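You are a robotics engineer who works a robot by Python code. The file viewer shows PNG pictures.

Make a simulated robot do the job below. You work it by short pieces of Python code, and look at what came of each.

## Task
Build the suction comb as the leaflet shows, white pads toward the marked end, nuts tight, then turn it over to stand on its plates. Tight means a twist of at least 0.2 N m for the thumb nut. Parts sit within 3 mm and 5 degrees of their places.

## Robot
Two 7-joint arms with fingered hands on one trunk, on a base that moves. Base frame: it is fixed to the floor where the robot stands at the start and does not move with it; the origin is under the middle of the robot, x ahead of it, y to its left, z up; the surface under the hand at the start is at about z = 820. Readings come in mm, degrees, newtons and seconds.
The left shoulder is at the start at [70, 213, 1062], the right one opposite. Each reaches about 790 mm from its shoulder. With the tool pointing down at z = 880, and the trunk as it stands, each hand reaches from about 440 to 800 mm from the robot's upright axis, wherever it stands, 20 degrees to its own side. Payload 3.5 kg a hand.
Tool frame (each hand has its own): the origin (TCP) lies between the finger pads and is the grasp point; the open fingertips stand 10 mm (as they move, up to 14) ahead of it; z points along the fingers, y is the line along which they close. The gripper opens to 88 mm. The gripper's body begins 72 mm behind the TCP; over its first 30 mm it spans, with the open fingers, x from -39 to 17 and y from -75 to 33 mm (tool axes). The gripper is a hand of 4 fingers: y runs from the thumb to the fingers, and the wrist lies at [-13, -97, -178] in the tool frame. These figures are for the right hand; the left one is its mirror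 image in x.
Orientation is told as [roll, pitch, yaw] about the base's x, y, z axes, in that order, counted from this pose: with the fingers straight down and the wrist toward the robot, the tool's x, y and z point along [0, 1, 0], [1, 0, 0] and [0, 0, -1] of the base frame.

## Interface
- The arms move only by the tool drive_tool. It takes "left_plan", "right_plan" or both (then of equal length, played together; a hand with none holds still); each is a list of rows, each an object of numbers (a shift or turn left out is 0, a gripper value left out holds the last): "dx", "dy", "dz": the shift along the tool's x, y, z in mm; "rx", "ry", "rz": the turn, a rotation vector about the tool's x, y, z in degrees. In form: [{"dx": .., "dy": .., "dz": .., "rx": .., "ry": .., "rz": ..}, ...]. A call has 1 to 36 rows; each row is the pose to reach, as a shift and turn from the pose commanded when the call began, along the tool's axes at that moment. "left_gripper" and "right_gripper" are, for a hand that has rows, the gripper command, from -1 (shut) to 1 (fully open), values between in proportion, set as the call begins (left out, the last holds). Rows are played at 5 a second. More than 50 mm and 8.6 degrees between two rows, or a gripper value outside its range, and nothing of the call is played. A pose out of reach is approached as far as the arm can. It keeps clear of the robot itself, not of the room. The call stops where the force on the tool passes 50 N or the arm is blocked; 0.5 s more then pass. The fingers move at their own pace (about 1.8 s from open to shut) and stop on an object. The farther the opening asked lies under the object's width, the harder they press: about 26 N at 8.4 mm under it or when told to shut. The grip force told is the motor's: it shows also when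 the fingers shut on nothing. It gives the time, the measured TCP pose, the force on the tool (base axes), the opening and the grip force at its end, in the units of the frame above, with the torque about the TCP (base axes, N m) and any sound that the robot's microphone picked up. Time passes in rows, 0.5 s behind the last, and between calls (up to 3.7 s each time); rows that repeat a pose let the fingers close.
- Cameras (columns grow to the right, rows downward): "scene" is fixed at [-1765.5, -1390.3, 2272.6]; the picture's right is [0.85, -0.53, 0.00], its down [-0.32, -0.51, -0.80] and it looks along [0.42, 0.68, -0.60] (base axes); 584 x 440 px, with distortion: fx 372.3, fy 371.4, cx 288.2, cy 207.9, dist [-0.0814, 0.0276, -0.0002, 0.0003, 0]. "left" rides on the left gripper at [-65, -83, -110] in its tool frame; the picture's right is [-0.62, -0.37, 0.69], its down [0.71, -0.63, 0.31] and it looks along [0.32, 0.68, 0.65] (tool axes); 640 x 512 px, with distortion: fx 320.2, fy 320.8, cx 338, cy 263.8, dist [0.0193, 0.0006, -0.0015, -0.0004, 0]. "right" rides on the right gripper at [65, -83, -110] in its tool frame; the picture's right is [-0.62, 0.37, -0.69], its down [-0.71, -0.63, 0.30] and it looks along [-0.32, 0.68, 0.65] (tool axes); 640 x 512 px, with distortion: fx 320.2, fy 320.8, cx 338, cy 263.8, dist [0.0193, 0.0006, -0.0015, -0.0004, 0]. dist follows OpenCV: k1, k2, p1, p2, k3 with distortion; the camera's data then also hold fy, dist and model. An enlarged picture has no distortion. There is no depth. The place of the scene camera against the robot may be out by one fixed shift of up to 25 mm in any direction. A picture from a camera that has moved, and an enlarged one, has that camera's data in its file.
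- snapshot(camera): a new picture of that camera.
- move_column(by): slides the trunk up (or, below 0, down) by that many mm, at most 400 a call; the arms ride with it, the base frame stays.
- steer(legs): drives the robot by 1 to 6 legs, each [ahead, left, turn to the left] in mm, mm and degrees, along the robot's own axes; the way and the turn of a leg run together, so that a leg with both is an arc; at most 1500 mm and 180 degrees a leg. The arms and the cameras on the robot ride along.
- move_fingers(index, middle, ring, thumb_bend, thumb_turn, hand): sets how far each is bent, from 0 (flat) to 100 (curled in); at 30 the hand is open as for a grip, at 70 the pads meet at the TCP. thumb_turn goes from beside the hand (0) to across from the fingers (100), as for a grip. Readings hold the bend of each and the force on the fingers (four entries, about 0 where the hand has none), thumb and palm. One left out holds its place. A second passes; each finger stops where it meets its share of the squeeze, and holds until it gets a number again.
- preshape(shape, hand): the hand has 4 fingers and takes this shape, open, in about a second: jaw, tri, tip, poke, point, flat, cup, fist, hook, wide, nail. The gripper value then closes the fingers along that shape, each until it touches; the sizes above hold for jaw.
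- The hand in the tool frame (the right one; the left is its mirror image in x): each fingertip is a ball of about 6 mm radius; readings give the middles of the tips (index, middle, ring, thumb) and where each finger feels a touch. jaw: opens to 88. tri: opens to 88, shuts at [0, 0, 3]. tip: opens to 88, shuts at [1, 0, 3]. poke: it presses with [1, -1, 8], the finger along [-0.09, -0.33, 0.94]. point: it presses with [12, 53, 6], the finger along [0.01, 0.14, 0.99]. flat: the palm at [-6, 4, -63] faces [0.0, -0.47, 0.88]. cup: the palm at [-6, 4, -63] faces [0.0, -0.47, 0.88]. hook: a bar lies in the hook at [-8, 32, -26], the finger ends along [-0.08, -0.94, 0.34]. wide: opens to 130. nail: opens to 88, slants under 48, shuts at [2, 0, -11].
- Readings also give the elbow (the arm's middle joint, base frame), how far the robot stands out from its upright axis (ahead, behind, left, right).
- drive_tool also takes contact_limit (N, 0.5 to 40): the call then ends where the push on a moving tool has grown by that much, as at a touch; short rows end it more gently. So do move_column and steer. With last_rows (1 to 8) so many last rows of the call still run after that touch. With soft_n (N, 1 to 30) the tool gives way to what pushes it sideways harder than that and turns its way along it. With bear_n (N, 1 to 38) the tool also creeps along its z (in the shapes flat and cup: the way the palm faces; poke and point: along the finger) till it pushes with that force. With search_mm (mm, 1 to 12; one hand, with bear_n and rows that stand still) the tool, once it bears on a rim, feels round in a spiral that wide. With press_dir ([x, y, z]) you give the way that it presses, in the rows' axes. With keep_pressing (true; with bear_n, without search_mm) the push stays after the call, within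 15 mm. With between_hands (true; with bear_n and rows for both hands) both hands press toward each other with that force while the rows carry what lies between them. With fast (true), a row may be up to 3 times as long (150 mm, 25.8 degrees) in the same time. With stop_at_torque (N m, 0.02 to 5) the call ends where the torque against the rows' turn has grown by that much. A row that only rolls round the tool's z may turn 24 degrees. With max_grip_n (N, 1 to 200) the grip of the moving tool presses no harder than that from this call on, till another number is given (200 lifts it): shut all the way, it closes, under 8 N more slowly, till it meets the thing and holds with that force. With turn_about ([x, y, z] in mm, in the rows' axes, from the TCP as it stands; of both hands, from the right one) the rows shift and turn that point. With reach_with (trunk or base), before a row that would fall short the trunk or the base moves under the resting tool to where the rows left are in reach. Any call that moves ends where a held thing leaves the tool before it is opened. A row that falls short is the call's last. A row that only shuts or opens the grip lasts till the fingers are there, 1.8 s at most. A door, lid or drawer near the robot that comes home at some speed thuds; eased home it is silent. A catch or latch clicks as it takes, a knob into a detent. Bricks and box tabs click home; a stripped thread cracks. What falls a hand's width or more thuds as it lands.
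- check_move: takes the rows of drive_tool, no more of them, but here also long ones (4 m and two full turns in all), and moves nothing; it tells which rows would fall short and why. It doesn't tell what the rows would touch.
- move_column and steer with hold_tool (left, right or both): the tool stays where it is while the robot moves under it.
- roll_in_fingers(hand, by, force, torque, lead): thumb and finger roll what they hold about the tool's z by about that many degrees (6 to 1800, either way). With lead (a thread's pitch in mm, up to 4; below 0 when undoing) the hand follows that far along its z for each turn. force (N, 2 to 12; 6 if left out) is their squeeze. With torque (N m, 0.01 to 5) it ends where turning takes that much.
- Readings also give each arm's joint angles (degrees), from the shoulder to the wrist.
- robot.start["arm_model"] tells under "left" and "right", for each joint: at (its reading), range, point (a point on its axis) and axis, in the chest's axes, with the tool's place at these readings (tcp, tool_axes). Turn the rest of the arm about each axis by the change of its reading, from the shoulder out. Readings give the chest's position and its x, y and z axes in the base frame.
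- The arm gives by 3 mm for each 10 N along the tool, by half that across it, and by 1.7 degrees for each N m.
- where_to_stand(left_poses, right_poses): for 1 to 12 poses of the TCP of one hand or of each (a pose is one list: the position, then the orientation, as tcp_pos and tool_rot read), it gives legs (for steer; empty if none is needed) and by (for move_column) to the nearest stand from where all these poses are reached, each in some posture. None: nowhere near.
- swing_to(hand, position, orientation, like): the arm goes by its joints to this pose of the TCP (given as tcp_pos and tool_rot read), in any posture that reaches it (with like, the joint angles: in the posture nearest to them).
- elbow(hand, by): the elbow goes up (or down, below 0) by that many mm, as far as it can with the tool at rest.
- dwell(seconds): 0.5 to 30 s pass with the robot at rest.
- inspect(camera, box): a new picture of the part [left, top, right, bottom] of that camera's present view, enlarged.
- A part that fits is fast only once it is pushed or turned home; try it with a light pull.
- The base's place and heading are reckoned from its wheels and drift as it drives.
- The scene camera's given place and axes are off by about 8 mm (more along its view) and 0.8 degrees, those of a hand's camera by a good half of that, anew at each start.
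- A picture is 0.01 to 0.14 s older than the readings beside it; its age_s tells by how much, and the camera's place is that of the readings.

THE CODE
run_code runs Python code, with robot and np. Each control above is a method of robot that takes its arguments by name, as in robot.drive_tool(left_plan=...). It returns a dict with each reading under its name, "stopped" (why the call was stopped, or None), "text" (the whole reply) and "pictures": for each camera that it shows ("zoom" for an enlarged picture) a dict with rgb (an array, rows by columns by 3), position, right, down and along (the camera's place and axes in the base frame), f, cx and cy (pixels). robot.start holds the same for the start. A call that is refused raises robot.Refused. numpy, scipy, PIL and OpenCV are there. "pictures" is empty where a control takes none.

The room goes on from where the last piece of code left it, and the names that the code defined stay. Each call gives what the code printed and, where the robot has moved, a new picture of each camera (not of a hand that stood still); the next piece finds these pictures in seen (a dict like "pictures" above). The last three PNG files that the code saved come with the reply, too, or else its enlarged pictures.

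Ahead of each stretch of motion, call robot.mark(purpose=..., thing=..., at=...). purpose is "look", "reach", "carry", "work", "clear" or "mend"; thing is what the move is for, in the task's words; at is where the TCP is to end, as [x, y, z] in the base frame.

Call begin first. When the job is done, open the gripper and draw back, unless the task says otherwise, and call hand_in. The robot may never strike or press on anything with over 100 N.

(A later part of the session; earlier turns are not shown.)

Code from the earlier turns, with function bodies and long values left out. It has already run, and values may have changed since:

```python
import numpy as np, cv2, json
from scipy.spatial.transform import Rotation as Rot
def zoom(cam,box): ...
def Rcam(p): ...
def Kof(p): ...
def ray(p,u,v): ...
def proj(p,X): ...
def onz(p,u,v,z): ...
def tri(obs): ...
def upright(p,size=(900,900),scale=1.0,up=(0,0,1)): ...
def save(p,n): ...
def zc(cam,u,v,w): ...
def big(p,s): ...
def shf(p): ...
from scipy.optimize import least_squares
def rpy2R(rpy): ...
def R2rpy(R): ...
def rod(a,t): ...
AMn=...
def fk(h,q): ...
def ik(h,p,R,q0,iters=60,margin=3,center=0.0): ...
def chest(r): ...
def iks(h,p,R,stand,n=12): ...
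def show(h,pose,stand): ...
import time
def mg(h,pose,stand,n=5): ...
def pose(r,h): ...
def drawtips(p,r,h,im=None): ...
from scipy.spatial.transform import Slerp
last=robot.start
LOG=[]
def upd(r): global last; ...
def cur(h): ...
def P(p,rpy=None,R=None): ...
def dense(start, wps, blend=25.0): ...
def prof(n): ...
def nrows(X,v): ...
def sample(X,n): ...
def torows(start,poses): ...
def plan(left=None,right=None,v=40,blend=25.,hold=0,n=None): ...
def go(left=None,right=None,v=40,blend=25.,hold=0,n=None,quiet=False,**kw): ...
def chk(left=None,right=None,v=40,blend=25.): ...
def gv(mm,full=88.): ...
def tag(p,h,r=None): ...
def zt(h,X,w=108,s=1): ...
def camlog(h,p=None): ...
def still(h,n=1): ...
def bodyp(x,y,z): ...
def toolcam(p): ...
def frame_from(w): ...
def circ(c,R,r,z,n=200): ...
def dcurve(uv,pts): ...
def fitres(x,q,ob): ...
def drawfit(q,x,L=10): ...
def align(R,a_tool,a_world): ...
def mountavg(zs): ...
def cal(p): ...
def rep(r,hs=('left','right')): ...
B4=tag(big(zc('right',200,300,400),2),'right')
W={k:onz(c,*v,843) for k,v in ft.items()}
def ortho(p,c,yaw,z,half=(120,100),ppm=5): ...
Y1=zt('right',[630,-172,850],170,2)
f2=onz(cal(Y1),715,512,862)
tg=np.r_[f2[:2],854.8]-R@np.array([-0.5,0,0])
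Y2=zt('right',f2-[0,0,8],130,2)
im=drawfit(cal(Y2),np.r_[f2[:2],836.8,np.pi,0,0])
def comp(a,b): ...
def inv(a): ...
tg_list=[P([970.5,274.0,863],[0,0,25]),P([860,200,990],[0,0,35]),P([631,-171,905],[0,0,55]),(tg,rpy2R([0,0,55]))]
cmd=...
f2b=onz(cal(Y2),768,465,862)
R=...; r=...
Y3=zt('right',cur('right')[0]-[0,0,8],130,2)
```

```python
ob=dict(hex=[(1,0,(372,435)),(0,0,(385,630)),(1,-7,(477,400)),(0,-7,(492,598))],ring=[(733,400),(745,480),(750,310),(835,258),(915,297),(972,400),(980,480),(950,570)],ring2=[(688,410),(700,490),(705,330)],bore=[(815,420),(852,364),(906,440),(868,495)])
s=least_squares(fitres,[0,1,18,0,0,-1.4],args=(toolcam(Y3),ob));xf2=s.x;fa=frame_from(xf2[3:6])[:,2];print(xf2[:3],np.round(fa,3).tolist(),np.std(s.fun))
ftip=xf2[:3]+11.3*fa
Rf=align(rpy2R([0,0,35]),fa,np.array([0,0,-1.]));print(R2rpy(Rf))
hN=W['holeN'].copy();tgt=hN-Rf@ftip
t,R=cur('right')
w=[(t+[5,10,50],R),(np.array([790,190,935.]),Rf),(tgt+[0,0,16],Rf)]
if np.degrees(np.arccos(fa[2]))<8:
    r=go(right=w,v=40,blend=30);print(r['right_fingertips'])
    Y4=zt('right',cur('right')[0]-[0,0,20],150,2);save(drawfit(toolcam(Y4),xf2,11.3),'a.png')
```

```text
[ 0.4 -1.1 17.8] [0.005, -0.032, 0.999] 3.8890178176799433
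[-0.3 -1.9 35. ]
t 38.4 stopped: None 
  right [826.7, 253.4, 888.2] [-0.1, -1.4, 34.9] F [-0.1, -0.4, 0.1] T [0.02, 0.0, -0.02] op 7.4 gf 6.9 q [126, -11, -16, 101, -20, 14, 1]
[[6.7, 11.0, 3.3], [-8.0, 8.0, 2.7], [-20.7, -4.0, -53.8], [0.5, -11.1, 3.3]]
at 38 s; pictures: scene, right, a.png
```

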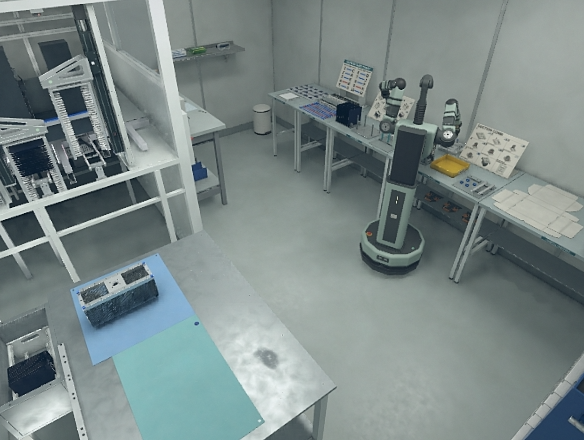

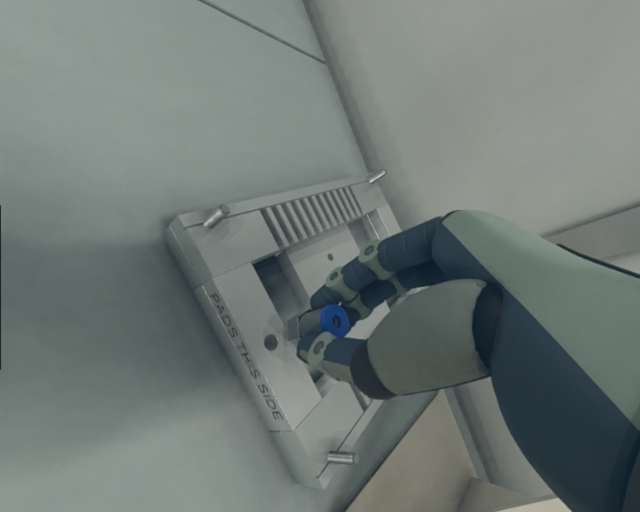

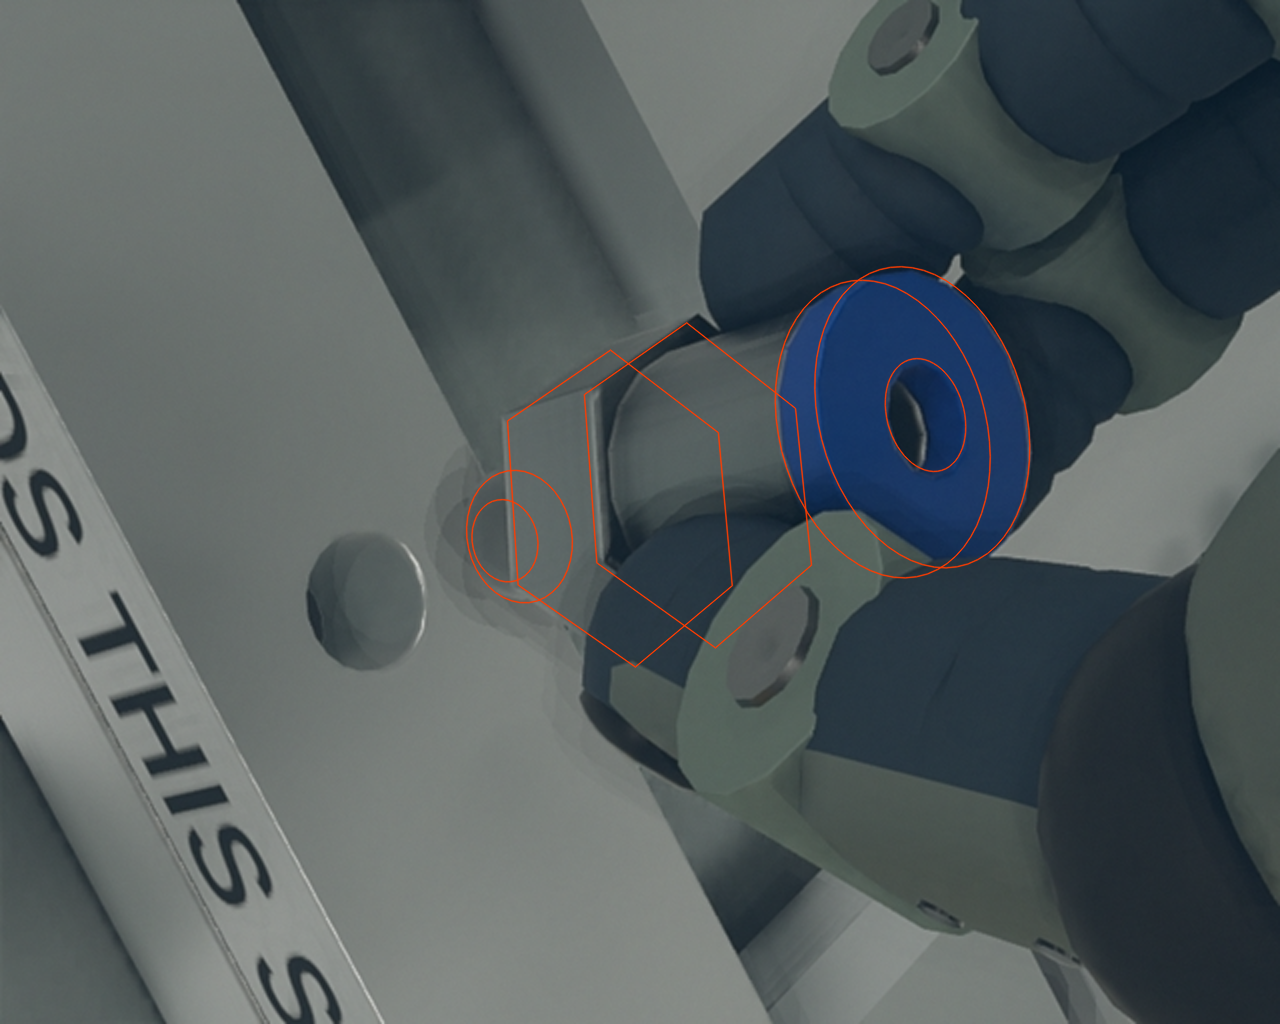

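```python
print(tri([(cal(B4),389,532),(cal(Y4),367,601)]))
hN=onz(cal(Y4),367,601,843.5);t,R=cur('right');print(hN,t+R@ftip)
tgt=hN-R@ftip
r=go(right=[(tgt+[0,0,5],R),(tgt-[0,0,8],R)],v=5,blend=3,contact_limit=4)
print(cur('right')[0]+cur('right')[1]@ftip,r['right_fingertips'])
Y5=zt('right',cur('right')[0]-[0,0,15],130,2);save(Y5,'a.png')
```

```text
(array([824.2, 251.1, 845.2]), [1.1223345486369258, 1.1223345486366434])
[826.  252.1 843.5] [825.9 253.3 859.1]
t 40.5 stopped: None 
  right [825.3, 251.0, 864.5] [-0.1, -1.4, 34.9] F [-1.2, 1.6, -0.7] T [0.02, -0.03, -0.02] op 7.3 gf 5.5 q [122, -10, -15, 100, -19, 16, 1]
[824.5 250.9 835.4] [[7.8, 11.0, 3.4], [-8.3, 7.9, 2.8], [-20.6, -3.3, -54.6], [-0.1, -10.3, 2.0]]
at 41 s; pictures: scene, right, a.png
```

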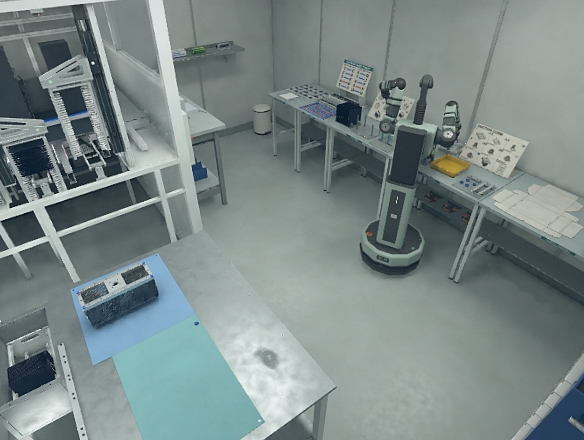

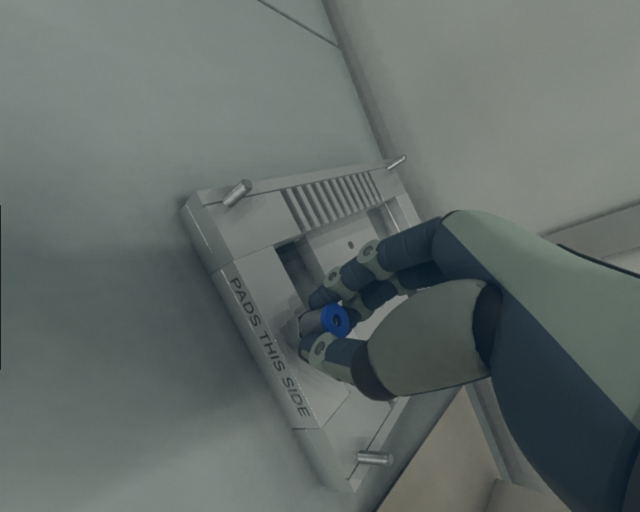

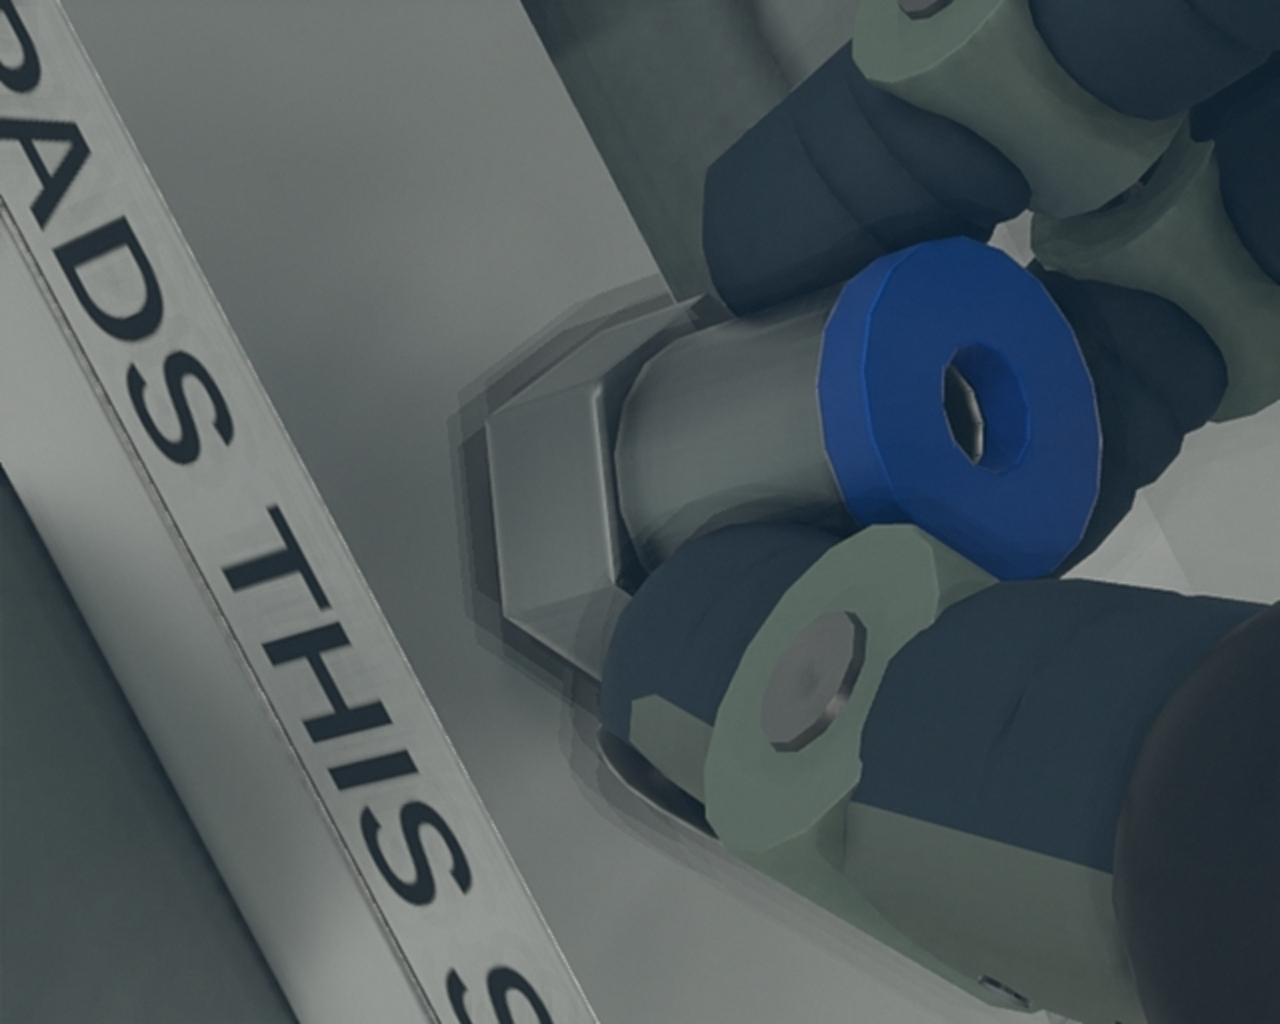

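```python
t,R=cur('right')
robot.mark(purpose='work',thing='second fitting',at=list(t-[0,0,5]))
r=go(right=[(t-[0,0,11],R)],v=2.5,contact_limit=16,right_gripper=gv(2.5))
print(cur('right')[0]+cur('right')[1]@ftip,r['right_fingertips'])
Y6=zt('right',cur('right')[0]-[0,0,15],130,2);save(Y6,'a.png')
```

```text
t 42.6 stopped: None HEARD snap
  right [826.5, 252.3, 860.1] [-0.3, -2.2, 35.0] F [-2.1, -0.9, 12.7] T [0.02, -0.01, 0.03] op 7.3 gf 15.6 q [121, -10, -15, 99, -19, 18, 0]
[826.1 252.3 831. ] [[7.2, 10.0, 3.4], [-6.9, 5.8, 2.3], [-20.6, -3.3, -54.6], [0.4, -10.9, 1.8]]
at 43 s; pictures: scene, right, a.png
```

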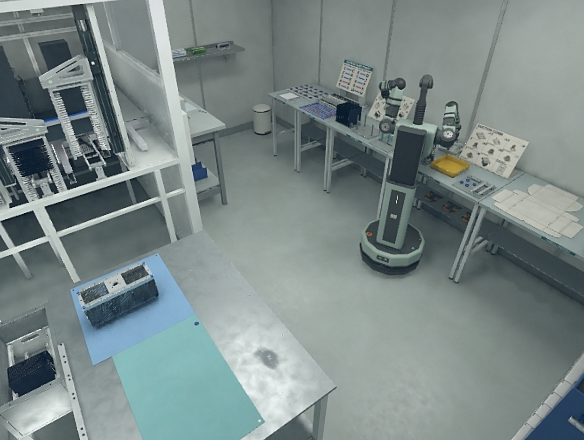

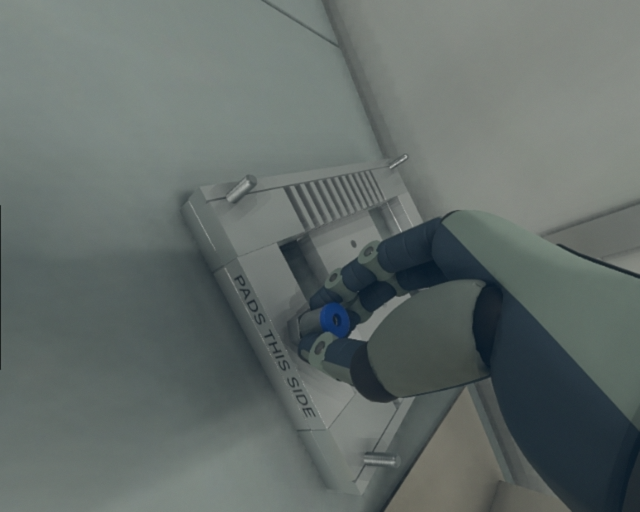

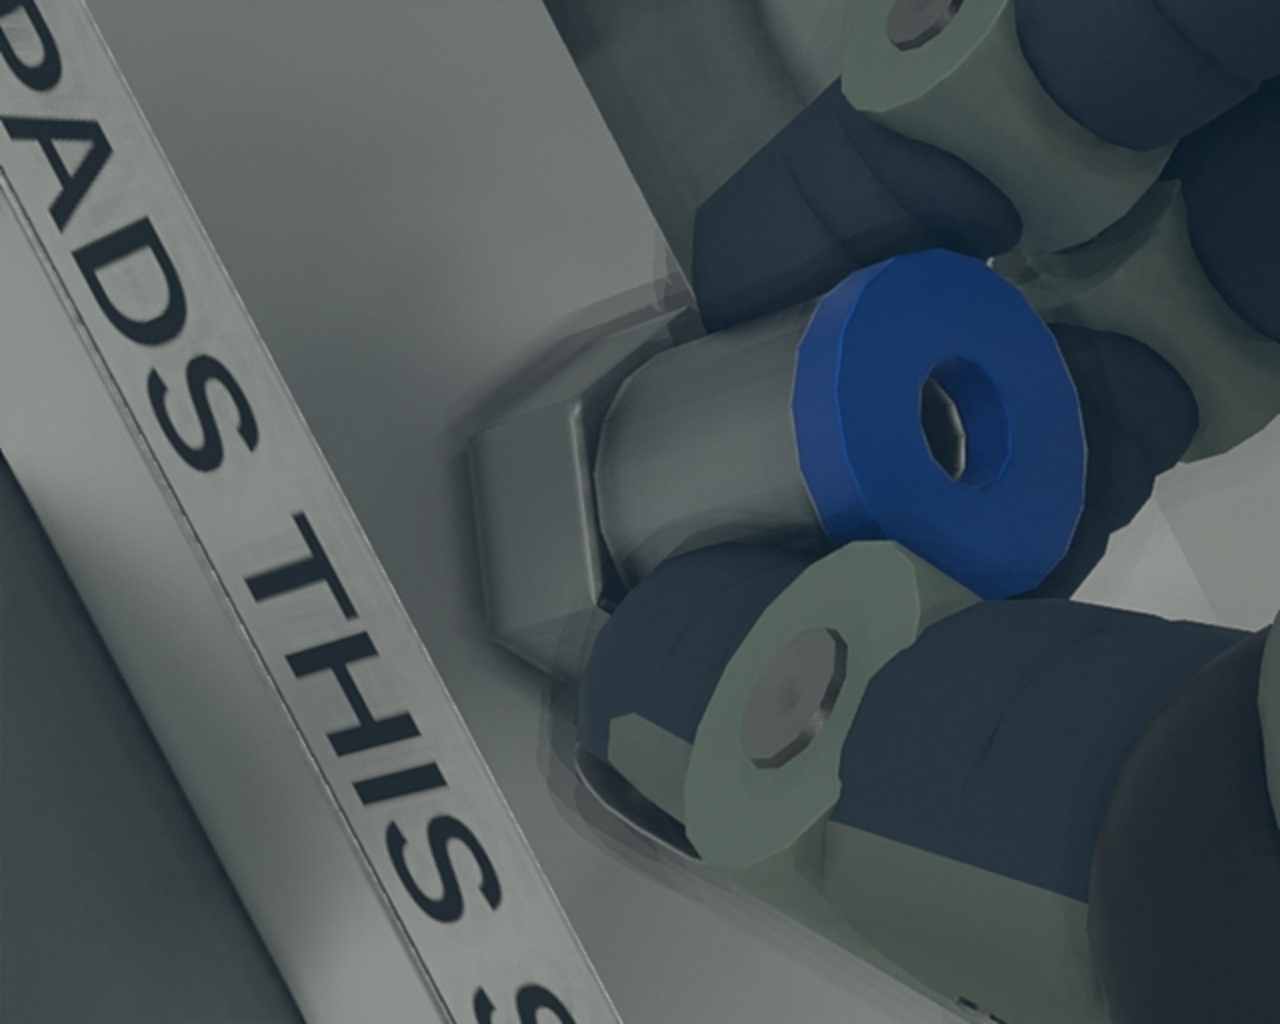

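```python
r=upd(robot.drive_tool(right_plan=[dict(dz=-3),dict(dz=-6),dict(dz=-8.5),dict(dz=-8.5),dict(dz=-8.5)]));rep(r,['right'])
def trail(path,psi=13.9,r=92.7,rho=72):
    pts=np.vstack([np.linspace(a,b,100) for a,b in zip(path[:-1],path[1:])]);a=np.radians(psi);Lw=(r*r+rho*rho)/r
    for p,q in zip(pts[:-1],pts[1:]):
        d=q-p;a-=(d@np.array([-np.sin(a),np.cos(a)]))/Lw
    return pts[-1]+r*np.array([np.cos(a),np.sin(a)]),np.degrees(a)
for path in ([[826,252],[709,296]],[[826,252],[790,315],[720,335],[705,295]],[[826,252],[810,320],[730,335],[708,295]],[[826,252],[800,300],[730,320],[708,295]]):
    print(trail(np.array(path,float)))
```

```text
t 44.1 stopped: None 
  right [825.5, 250.4, 861.6] [-0.2, -1.7, 34.8] F [0.3, 2.1, -0.7] T [-0.02, -0.03, 0.02] op 6.1 gf 11.2 q [121, -10, -15, 100, -19, 17, 0]
(array([801.3, 287.3]), np.float64(-5.400500925928237))
(array([797.6, 300.1]), np.float64(3.1695964813522934))
(array([800.4, 302. ]), np.float64(4.3436543076485545))
(array([800.7, 296.4]), np.float64(0.859754796651291))
at 44 s; pictures: scene
```

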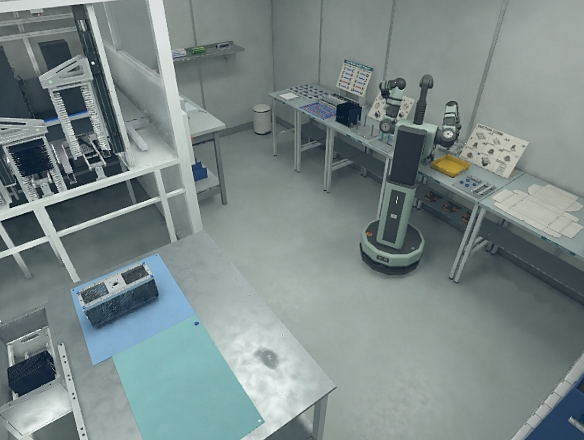

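```python
r=upd(robot.drive_tool(right_plan=[dict(dz=-1.5),dict(dz=-3),dict(dz=-3),dict(dz=-3)]));rep(r,['right'])
Y7=zt('right',cur('right')[0]-[0,0,15],130,1);save(Y7,'a.png')
```

```text
t 45.4 stopped: None 
  right [826.4, 250.7, 862.2] [-0.3, -1.4, 34.9] F [0.0, -0.2, -6.4] T [-0.03, -0.02, 0.02] op 5.3 gf 9.3 q [122, -10, -15, 100, -19, 17, 0]
at 45 s; pictures: scene, a.png
```

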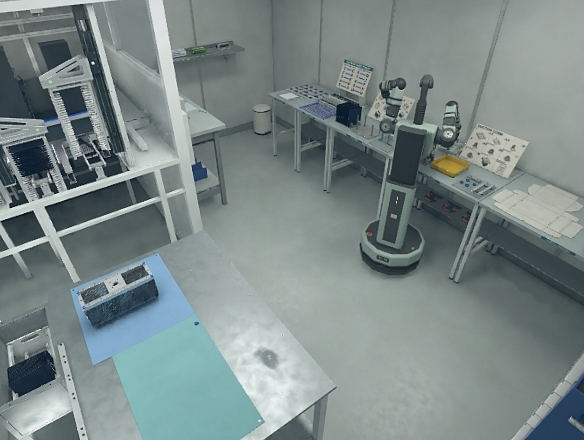

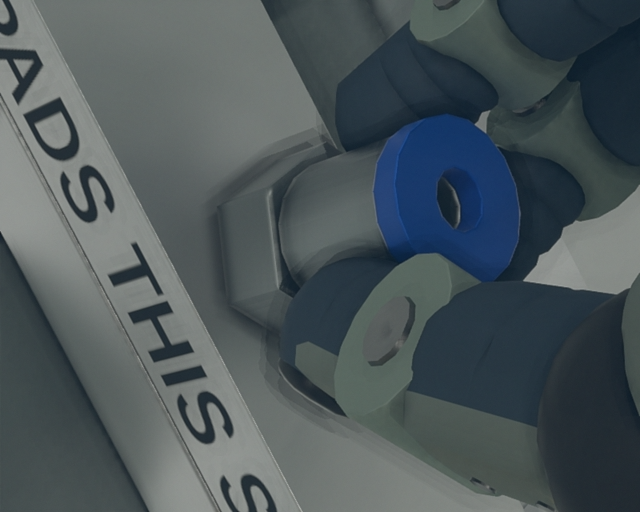

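```python
t,R=cur('right');rp=R2rpy(R);z=t[2]-2.5
robot.mark(purpose='mend',thing='comb body',at=[709,298,z])
w=[P([822,262,z],rp),P([800,312,z],rp+[0,0,4]),P([730,335,z],rp+[0,0,6]),P([709,298,z],rp+[0,0,8])]
r=go(right=w,v=14,blend=25,hold=1);print(r['right_fingertips'])
```

```text
t 49.3 stopped: None 
  right [712.9, 301.3, 863.8] [-0.7, 0.8, 40.1] F [7.5, 12.2, 1.5] T [-1.47, 1.11, -1.28] op 5.7 gf 11.0 q [129, -7, 11, 116, 4, 23, -1]
[[8.1, 10.9, 3.1], [-6.7, 8.2, 4.5], [-20.6, -3.3, -54.6], [-0.1, -9.3, 1.6]]
at 49 s; pictures: scene, right
```

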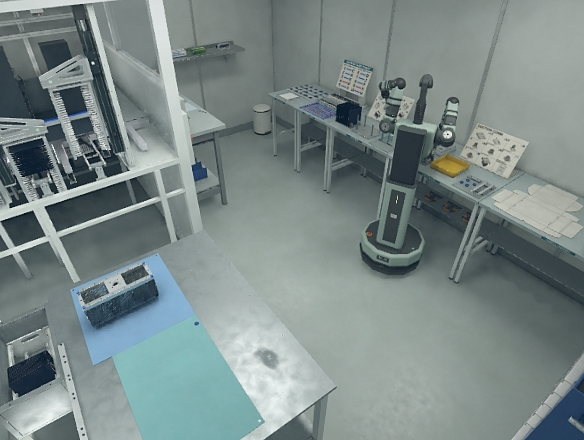

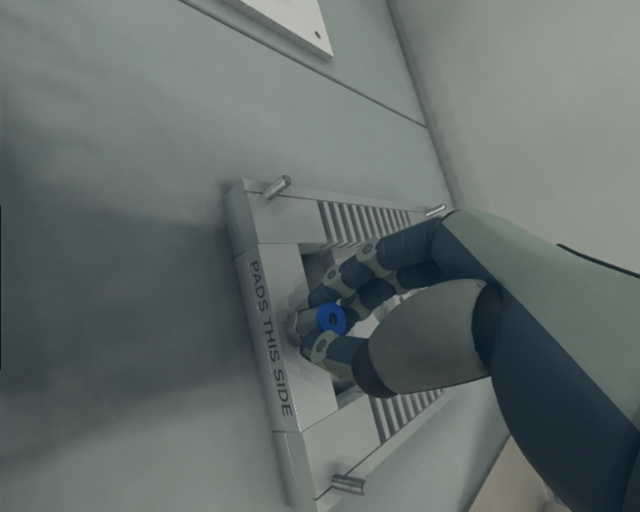

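```python
t,R=cur('right')
robot.mark(purpose='mend',thing='comb body',at=list(t+[22,14,0]))
r=go(right=[(t+[22,14,0],R)],v=10,hold=2)
Sq=shf(big(zc('scene',432,148,60),2));save(Sq,'a.png')
```

```text
t 51.0 stopped: None 
  right [727.4, 314.2, 863.1] [-0.1, -1.3, 42.8] F [-6.0, -1.4, 1.9] T [-0.12, 0.17, -0.04] op 7.4 gf 14.9 q [127, -6, 10, 111, 1, 23, -6]
at 51 s; pictures: scene, right, a.png
```

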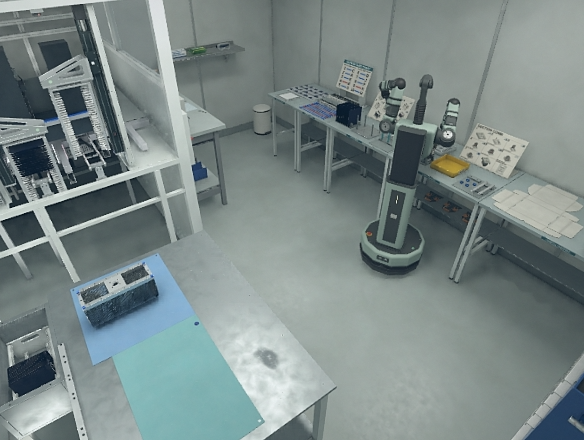

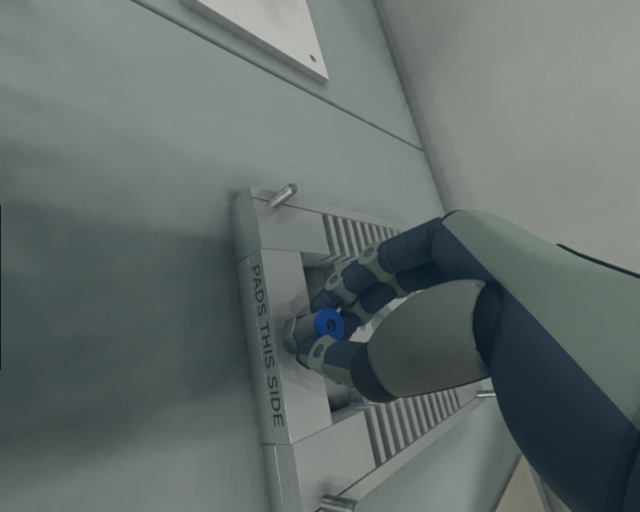

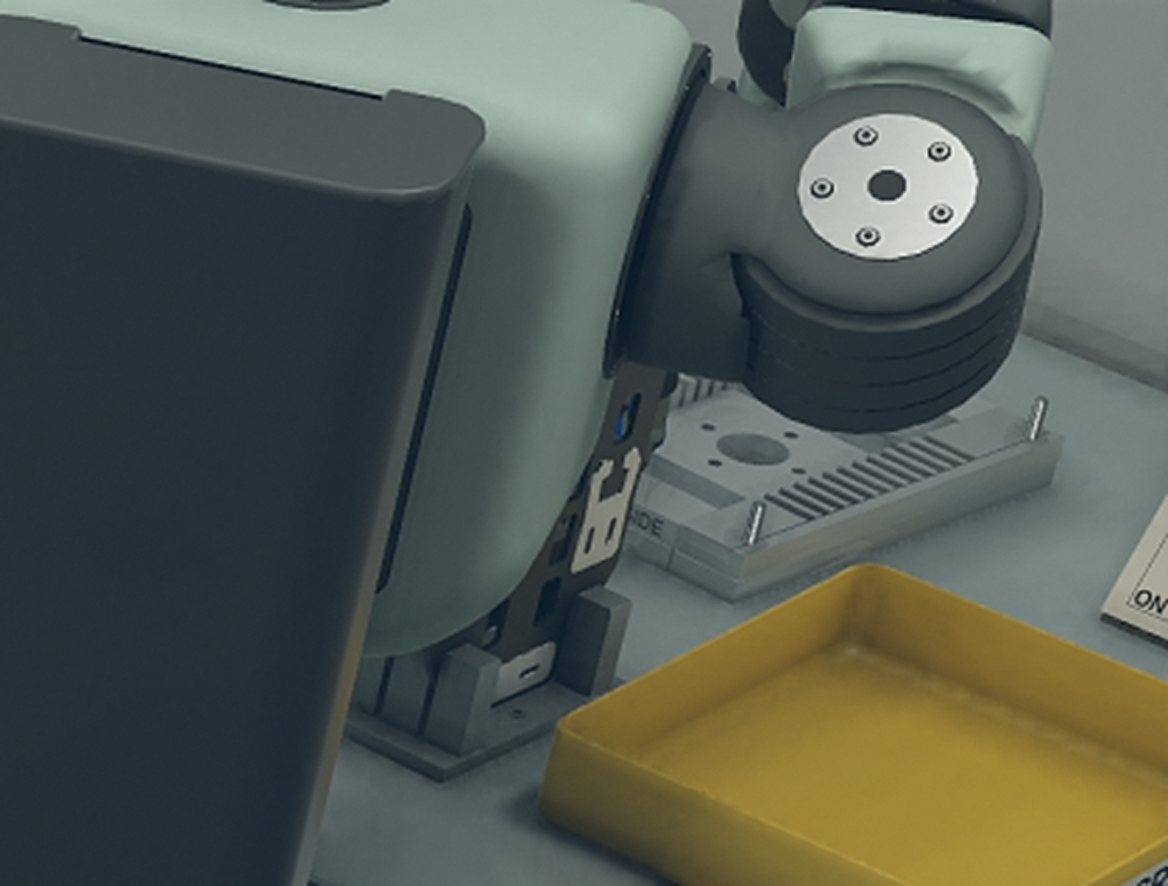

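```python
Y8=tag(big(zc('right',330,330,330),2),'right');save(Y8,'a.png')
t,R=cur('right')
save(ortho(cal(Y8),t[:2]+[92,0],0,843.5),'b.png')
```

```text
at 51 s; pictures: a.png, b.png
```

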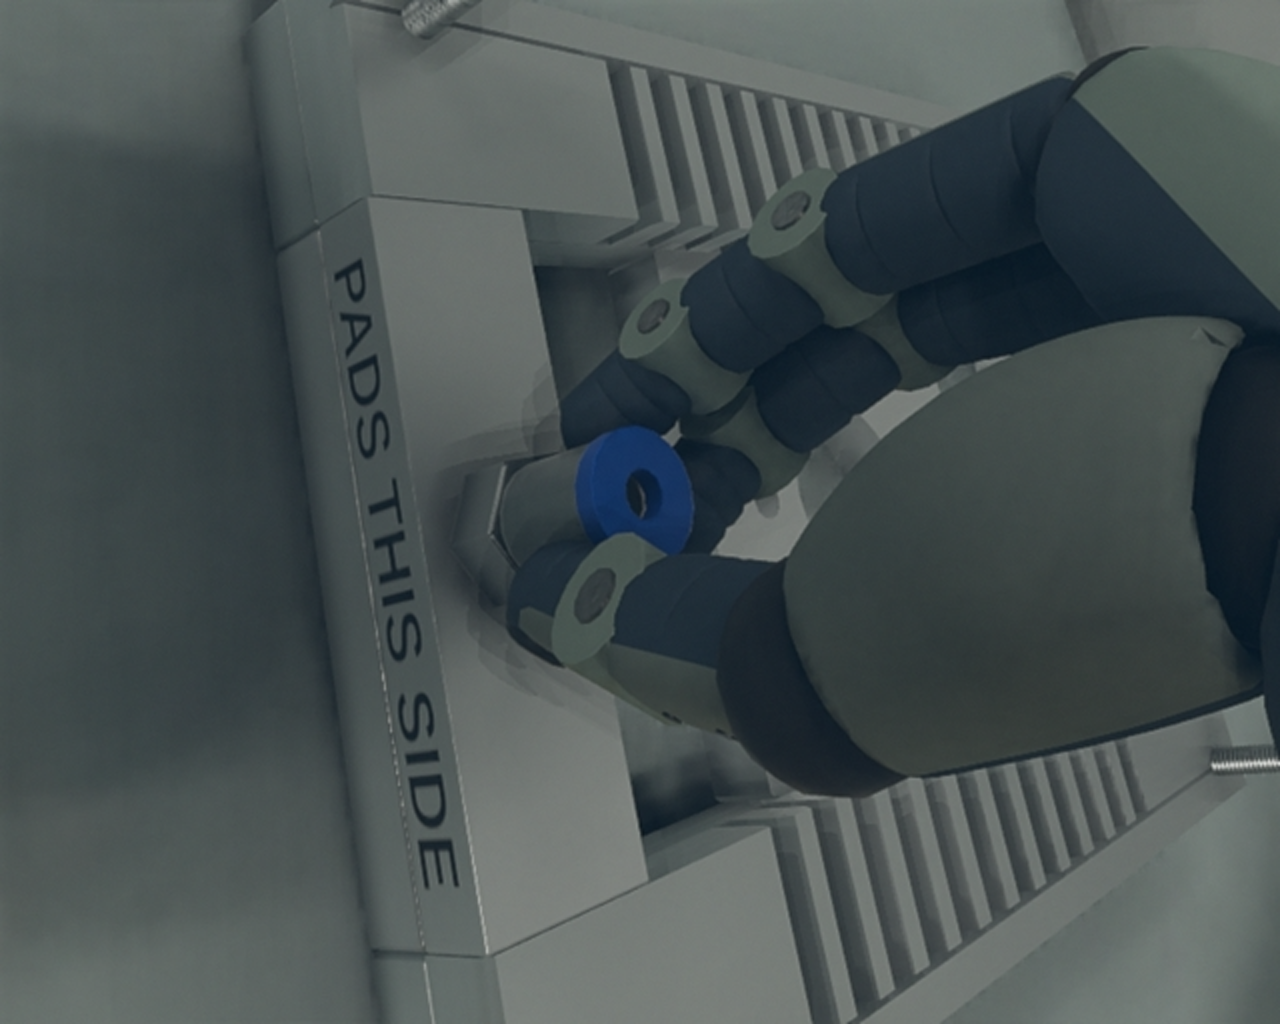

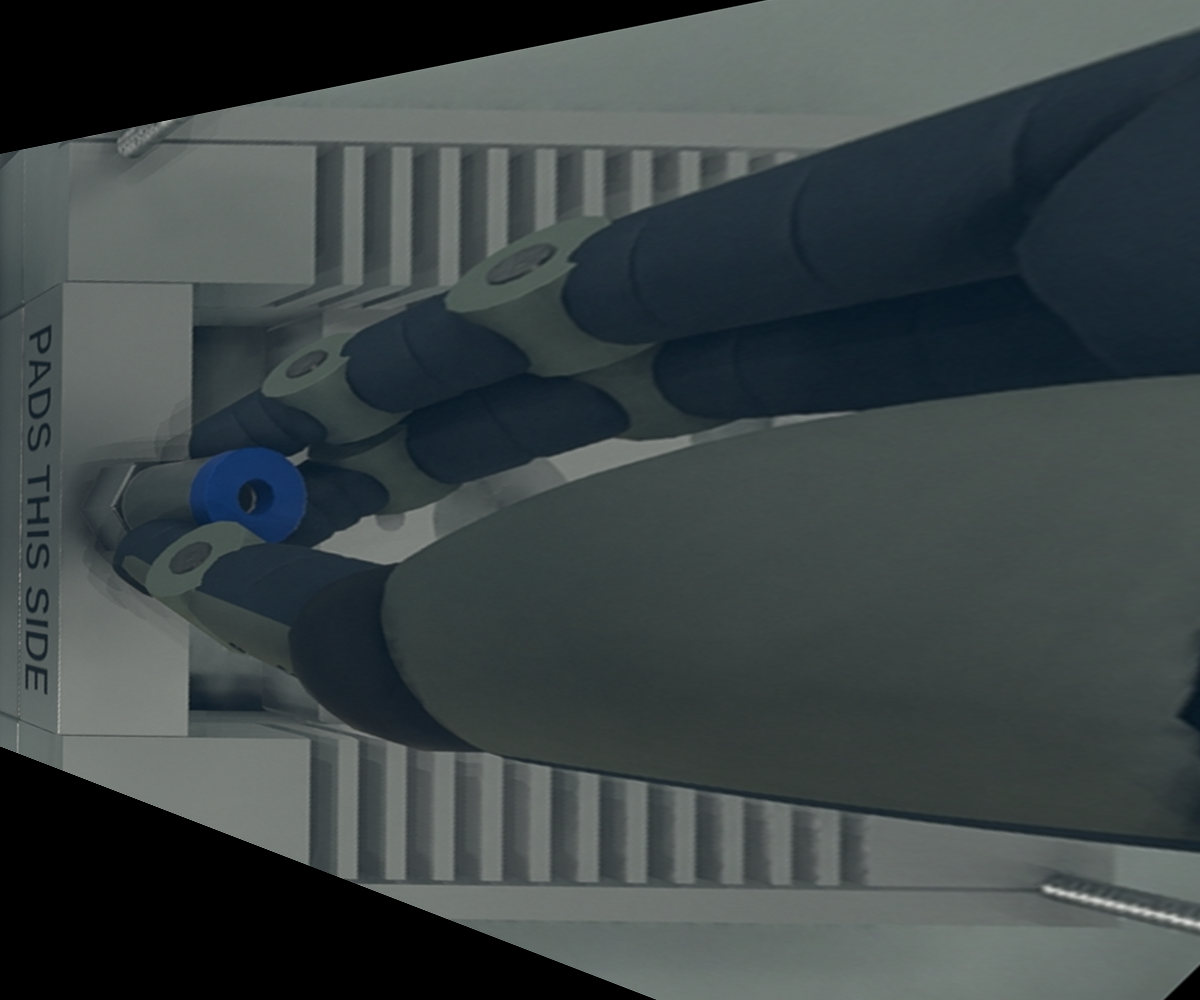

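```python
def onplane(p,u,v,n,d):
    r=ray(p,u,v);n=np.array(n,float);t=(d-n@p['position'])/(n@r);return p['position']+t*r
q=toolcam(Y8)
for k,uv,x in [('thumbDIP pin',(595,592),6.5),('thumb nail tip',(545,655),0),('indexDIP',(654,316),14),('indexPIP',(792,209),15)]:
    print(k,onplane(q,*uv,[1,0,0],x))
print(last['right_fingertips'])
Lz=[[535,221,965,0,0,-85.5],[535,221,1100,0,0,-85.5],[515,480,965,0,0,-85.5],[515,480,1100,0,0,-85.5]]
st=(225,161,28,1161)
for p in Lz: show('left',p,st)
for p in [[764,312,990,0,0,0],[870,312,990,0,0,0],[764,312,1040,0,0,0]]: show('right',p,st)
```

```text
thumbDIP pin [  6.5 -22.8 -15.2]
thumb nail tip [  0.  -23.8  -1.4]
indexDIP [ 14.   11.6 -11.6]
indexPIP [ 15.   21.1 -29.9]
[[6.1, 8.3, 2.5], [-7.0, 4.3, 1.1], [-20.6, -3.3, -54.6], [0.1, -12.0, 2.7]]
left [535 221 965] best mg 28 [126.   6.  55. 116.   9. -21. -83.] elbow [ 400.  505. 1323.] n 3
left [ 535  221 1100] best mg 34 [121.  16.  91. 110.  44. -36. -84.] elbow [ 379.  545. 1312.] n 6
left [515 480 965] best mg 31 [ 139.   18.    6.  108.  -21.  -48. -104.] elbow [ 323.  556. 1356.] n 6
left [ 515  480 1100] best mg 29 [ 135.   43.   62.  101.   55.  -61. -128.] elbow [ 255.  622. 1317.] n 3
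right [764 312 990] best mg 26 [133.   3.  41.  99.  58.  -3.  25.] elbow [ 589.  114. 1346.] n 5
right [870 312 990] best mg 27 [123.   4.  34.  74.  51.  -9.   6.] elbow [ 616.  121. 1305.] n 5
right [ 764  312 1040] best mg 26 [139.   3.  41.  98.  58. -10.  22.] elbow [ 568.  103. 1372.] n 5
at 51 s; pictures: none, as the robot has not moved
```

```python
st=(225,161,28,1161)
def tochest(ps,stand=None):
    stand=stand or st
    c=np.array([stand[0],stand[1],stand[3]]);Rz=rod(np.array([0,0,1.]),np.radians(stand[2]));return Rz.T@(ps[0]-c),Rz.T@ps[1]
def follow(h,q0,a,b,n=8,stand=None):
    q=np.array(q0,float);sl=Slerp([0,1],Rot.from_matrix([a[1],b[1]]));tr=0;mm=99;err=0;rg=AMn[h]['rg']
    for s in np.arange(1,n+1)/n:
        p,R=tochest((a[0]+(b[0]-a[0])*s,sl(s).as_matrix()),stand)
        q2,ep,er=ik(h,p,R,q,iters=22,center=0.25,margin=2);tr+=np.abs(q2-q).max();q=q2;err=max(err,ep,er*3);mm=min(mm,np.minimum(q-rg[:,0],rg[:,1]-q).min())
    return q,tr,mm,err
HP=146.
def hand_poses(c,Rp):  # Rp columns: X, N, Z(root->tip)
    return (c-Rp[:,2]*HP/2,Rp),(c+Rp[:,2]*HP/2,Rp@np.diag([1,-1,-1.]))
def Rplate(az,el,roll):
    # az: heading of Z relative to robot heading, el: elevation, roll: 0 = N horizontal (toward robot for Z to the right), + = N up
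    a=np.radians(az+st[2]);e=np.radians(el);Z=np.array([np.cos(a)*np.cos(e),np.sin(a)*np.cos(e),np.sin(e)])
    N0=np.array([np.sin(a),-np.cos(a),0]);U=np.cross(N0,Z);N=np.cos(np.radians(roll))*N0+np.sin(np.radians(roll))*U
    return np.array([np.cross(N,Z),N,Z]).T
Lup=P([525,350,1100],[0,0,-85.5]);Rup=P([817,312,1030],[0,0,0])
qL0=iks('left',Lup[0],Lup[1],st)[0][1];qR0=iks('right',Rup[0],Rup[1],st)[0][1]
Rz=rod(np.array([0,0,1.]),np.radians(st[2]));res=[];t0=time.time()
for az in(-30,-50,-70):
  for el in(0,25,50):
    for roll in(0,25,50):
      for (ah,lf,z) in[(480,0,1180),(480,80,1180),(560,40,1180),(420,40,1180)]:
        c=np.array([st[0],st[1],0])+Rz@np.array([ah,lf,z]);Rp=Rplate(az,el,roll);a,b=hand_poses(c,Rp)
        ql,tl,ml,e1=follow('left',qL0,Lup,a,5);qr,tr,mr,e2=follow('right',qR0,Rup,b,5)
        if max(e1,e2)<2: res.append((min(ml,mr),az,el,roll,ah,lf,round(tl),round(tr),round(ml),round(mr),ql.round().tolist(),qr.round().tolist()))
res.sort(key=lambda x:-x[0]);print(len(res),time.time()-t0)
for x in res[:30]:print(x[1:])
```

```text
59 4.462242603302002
(-70, 0, 25, 560, 40, 108, 57, 30, 35, [81.0, 42.0, 92.0, 66.0, -54.0, -76.0, -114.0], [104.0, 40.0, 78.0, 78.0, 10.0, -40.0, 23.0])
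(-70, 0, 50, 560, 40, 105, 57, 30, 33, [75.0, 45.0, 94.0, 74.0, -54.0, -62.0, -98.0], [110.0, 32.0, 77.0, 66.0, 29.0, -54.0, 34.0])
(-70, 0, 25, 480, 80, 108, 63, 27, 34, [88.0, 61.0, 79.0, 91.0, -55.0, -69.0, -120.0], [108.0, 46.0, 77.0, 102.0, 9.0, -23.0, 28.0])
(-70, 0, 50, 480, 80, 110, 51, 27, 32, [78.0, 63.0, 84.0, 97.0, -57.0, -57.0, -103.0], [113.0, 41.0, 79.0, 94.0, 25.0, -37.0, 45.0])
(-70, 0, 25, 480, 0, 100, 68, 27, 34, [98.0, 54.0, 67.0, 98.0, -48.0, -56.0, -132.0], [109.0, 57.0, 76.0, 101.0, 11.0, -34.0, 24.0])
(-70, 0, 50, 480, 0, 101, 52, 27, 32, [85.0, 56.0, 76.0, 103.0, -50.0, -46.0, -115.0], [115.0, 50.0, 77.0, 93.0, 29.0, -46.0, 39.0])
(-50, 0, 25, 560, 40, 93, 76, 26, 26, [104.0, 58.0, 60.0, 101.0, -42.0, -40.0, -141.0], [99.0, 13.0, 77.0, 28.0, 9.0, -82.0, 16.0])
(-70, 0, 0, 560, 40, 123, 79, 26, 36, [92.0, 41.0, 79.0, 62.0, -58.0, -82.0, -129.0], [97.0, 41.0, 77.0, 80.0, -12.0, -34.0, 8.0])
(-70, 25, 25, 560, 40, 156, 37, 21, 32, [56.0, 26.0, 126.0, 57.0, -53.0, -91.0, -125.0], [122.0, 30.0, 72.0, 72.0, 33.0, -41.0, 10.0])
(-70, 0, 25, 420, 40, 94, 72, 21, 27, [101.0, 69.0, 65.0, 113.0, -41.0, -59.0, -137.0], [111.0, 60.0, 77.0, 117.0, 11.0, -21.0, 28.0])
(-70, 0, 50, 420, 40, 101, 57, 20, 31, [89.0, 70.0, 71.0, 117.0, -49.0, -48.0, -119.0], [116.0, 54.0, 79.0, 110.0, 26.0, -34.0, 47.0])
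(-70, 25, 0, 560, 40, 165, 52, 19, 35, [66.0, 32.0, 108.0, 57.0, -63.0, -89.0, -140.0], [115.0, 37.0, 75.0, 77.0, 16.0, -37.0, -6.0])
(-70, 25, 50, 480, 0, 130, 41, 19, 30, [53.0, 38.0, 103.0, 89.0, -65.0, -60.0, -118.0], [135.0, 37.0, 68.0, 87.0, 48.0, -47.0, 29.0])
(-70, 25, 25, 480, 0, 125, 47, 19, 32, [66.0, 42.0, 90.0, 87.0, -65.0, -64.0, -137.0], [126.0, 48.0, 76.0, 97.0, 38.0, -34.0, 13.0])
(-70, 0, 0, 480, 0, 106, 87, 19, 34, [117.0, 49.0, 47.0, 96.0, -51.0, -60.0, -149.0], [102.0, 58.0, 73.0, 103.0, -10.0, -29.0, 5.0])
(-50, 25, 25, 560, 40, 119, 70, 17, 29, [74.0, 47.0, 78.0, 86.0, -67.0, -48.0, -149.0], [115.0, 9.0, 59.0, 31.0, 17.0, -79.0, 4.0])
(-70, 0, 0, 480, 80, 119, 82, 17, 35, [110.0, 59.0, 56.0, 90.0, -56.0, -74.0, -139.0], [101.0, 47.0, 74.0, 104.0, -11.0, -17.0, 6.0])
(-70, 25, 25, 480, 80, 151, 43, 17, 31, [52.0, 46.0, 114.0, 83.0, -67.0, -78.0, -122.0], [125.0, 37.0, 78.0, 96.0, 35.0, -27.0, 21.0])
(-50, 0, 25, 480, 80, 87, 56, 17, 35, [105.0, 78.0, 65.0, 119.0, -29.0, -43.0, -149.0], [102.0, 31.0, 82.0, 73.0, 13.0, -55.0, 17.0])
(-70, 25, 50, 420, 40, 132, 43, 17, 29, [51.0, 52.0, 99.0, 105.0, -67.0, -58.0, -123.0], [135.0, 40.0, 77.0, 103.0, 49.0, -38.0, 41.0])
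(-70, 25, 25, 420, 40, 120, 50, 17, 31, [68.0, 57.0, 83.0, 104.0, -66.0, -63.0, -143.0], [127.0, 50.0, 82.0, 112.0, 39.0, -25.0, 24.0])
(-70, 25, 50, 480, 80, 148, 43, 16, 29, [44.0, 42.0, 120.0, 85.0, -68.0, -69.0, -103.0], [132.0, 27.0, 72.0, 85.0, 45.0, -41.0, 38.0])
(-50, 0, 50, 480, 80, 100, 68, 16, 32, [94.0, 77.0, 65.0, 123.0, -44.0, -33.0, -131.0], [110.0, 22.0, 77.0, 61.0, 33.0, -68.0, 24.0])
(-70, 25, 50, 560, 40, 149, 49, 16, 30, [50.0, 22.0, 131.0, 60.0, -57.0, -82.0, -103.0], [129.0, 18.0, 61.0, 58.0, 43.0, -57.0, 25.0])
(-50, 0, 25, 480, 0, 80, 63, 16, 35, [104.0, 67.0, 64.0, 124.0, -29.0, -28.0, -154.0], [103.0, 40.0, 81.0, 73.0, 17.0, -64.0, 12.0])
(-50, 50, 25, 560, 40, 177, 63, 15, 26, [45.0, 15.0, 130.0, 57.0, -66.0, -87.0, -147.0], [129.0, 3.0, 49.0, 38.0, 32.0, -70.0, -11.0])
(-50, 25, 50, 480, 80, 133, 57, 15, 30, [55.0, 58.0, 91.0, 107.0, -69.0, -46.0, -138.0], [128.0, 13.0, 62.0, 59.0, 41.0, -67.0, 16.0])
(-50, 25, 50, 480, 0, 120, 62, 14, 31, [63.0, 48.0, 82.0, 110.0, -65.0, -38.0, -151.0], [131.0, 21.0, 56.0, 62.0, 43.0, -72.0, 8.0])
(-70, 50, 25, 480, 0, 170, 34, 14, 27, [40.0, 13.0, 133.0, 69.0, -59.0, -93.0, -140.0], [142.0, 31.0, 70.0, 90.0, 54.0, -34.0, 5.0])
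(-70, 50, 25, 420, 40, 166, 41, 14, 26, [36.0, 29.0, 123.0, 88.0, -70.0, -84.0, -139.0], [144.0, 32.0, 79.0, 103.0, 57.0, -30.0, 17.0])
at 51 s; pictures: none, as the robot has not moved
```

```python
t,R=cur('right')
robot.mark(purpose='clear',thing='second fitting',at=[817,312,1020])
r=upd(robot.drive_tool(right_plan=[dict(dx=0.8,dy=-1.5,dz=0)]*3,right_gripper=gv(32)));rep(r,['right'])
t,R=cur('right')
wl=[P([515,490,1045],[0,0,-85.5])];wr=[(t+[0,0,15],R),(t+[12,0,60],R),P([790,312,1020],[0,0,0])]
chk(left=wl,right=wr,v=42,blend=12)
```

```text
t 52.1 stopped: None 
  right [728.4, 312.7, 862.4] [-0.1, -1.0, 42.6] F [0.1, 0.9, 1.4] T [-0.23, 0.22, -0.17] op 24.6 gf 0.0 q [127, -6, 10, 112, 1, 23, -6]
rows 18
every row is in reach
left fingertips at the last pose, as now bent (base frame): [[514.0, 440.0, 1044.0], [528.0, 440.0, 1043.0], [542.0, 441.0, 1046.0], [511.0, 539.0, 1045.0]]
right fingertips at the last pose, as now bent (base frame): [[809.0, 317.0, 1018.0], [808.0, 303.0, 1018.0], [783.0, 289.0, 1072.0], [766.0, 310.0, 1019.0]]
at 52 s; pictures: scene, right
```

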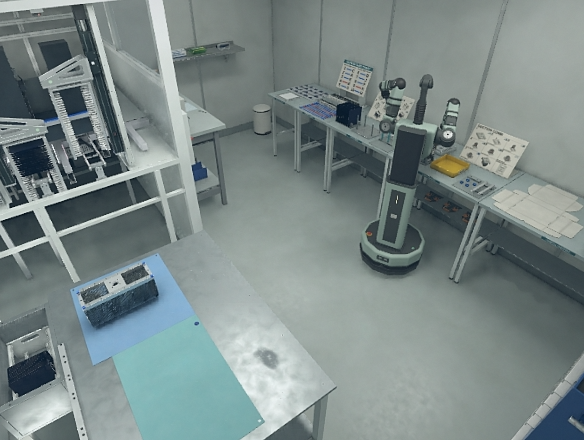

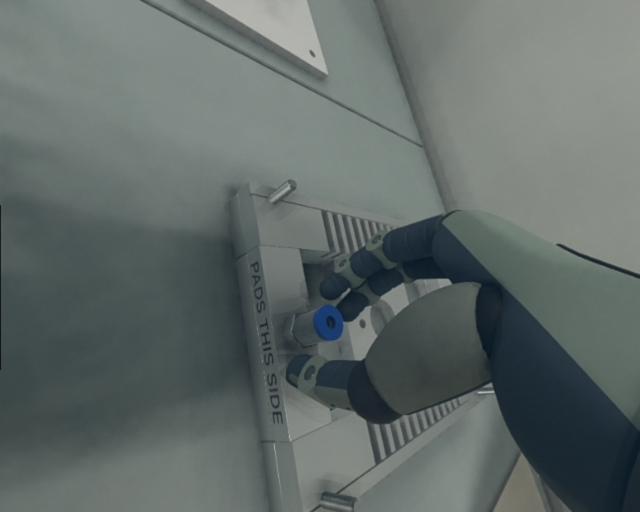

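```python
t,R=cur('right')
wr=[(t+[4,2,14],R),(t+[20,2,55],R),P([790,312,1020],[0,0,0])]
robot.mark(purpose='reach',thing='plate 1 in the rack',at=[515,490,965])
r=go(left=wl,right=wr,v=42,blend=8,left_gripper=gv(30))
print(r['left_elbow'],r['right_elbow'])
LA=tag(big(zc('left',400,330,400),2),'left');save(LA,'a.png')
```

```text
t 57.0 stopped: None 
  left [513.4, 490.3, 1046.4] [0.1, -0.1, -85.6] F [0.1, -0.1, 0.2] T [0.03, 0.01, -0.01] op 30.4 gf 0.1 q [146, 0, -20, 102, -70, -50, -77]
  right [787.4, 310.2, 1021.4] [0.1, -0.6, 0.5] F [-0.1, -0.2, -1.1] T [0.0, 0.0, -0.01] op 31.8 gf 0.0 q [146, -12, 16, 100, 27, -15, 34]
[350.9, 475.8, 1390.5] [511.6, 151.4, 1384.1]
at 57 s; pictures: scene, right, left, a.png
```

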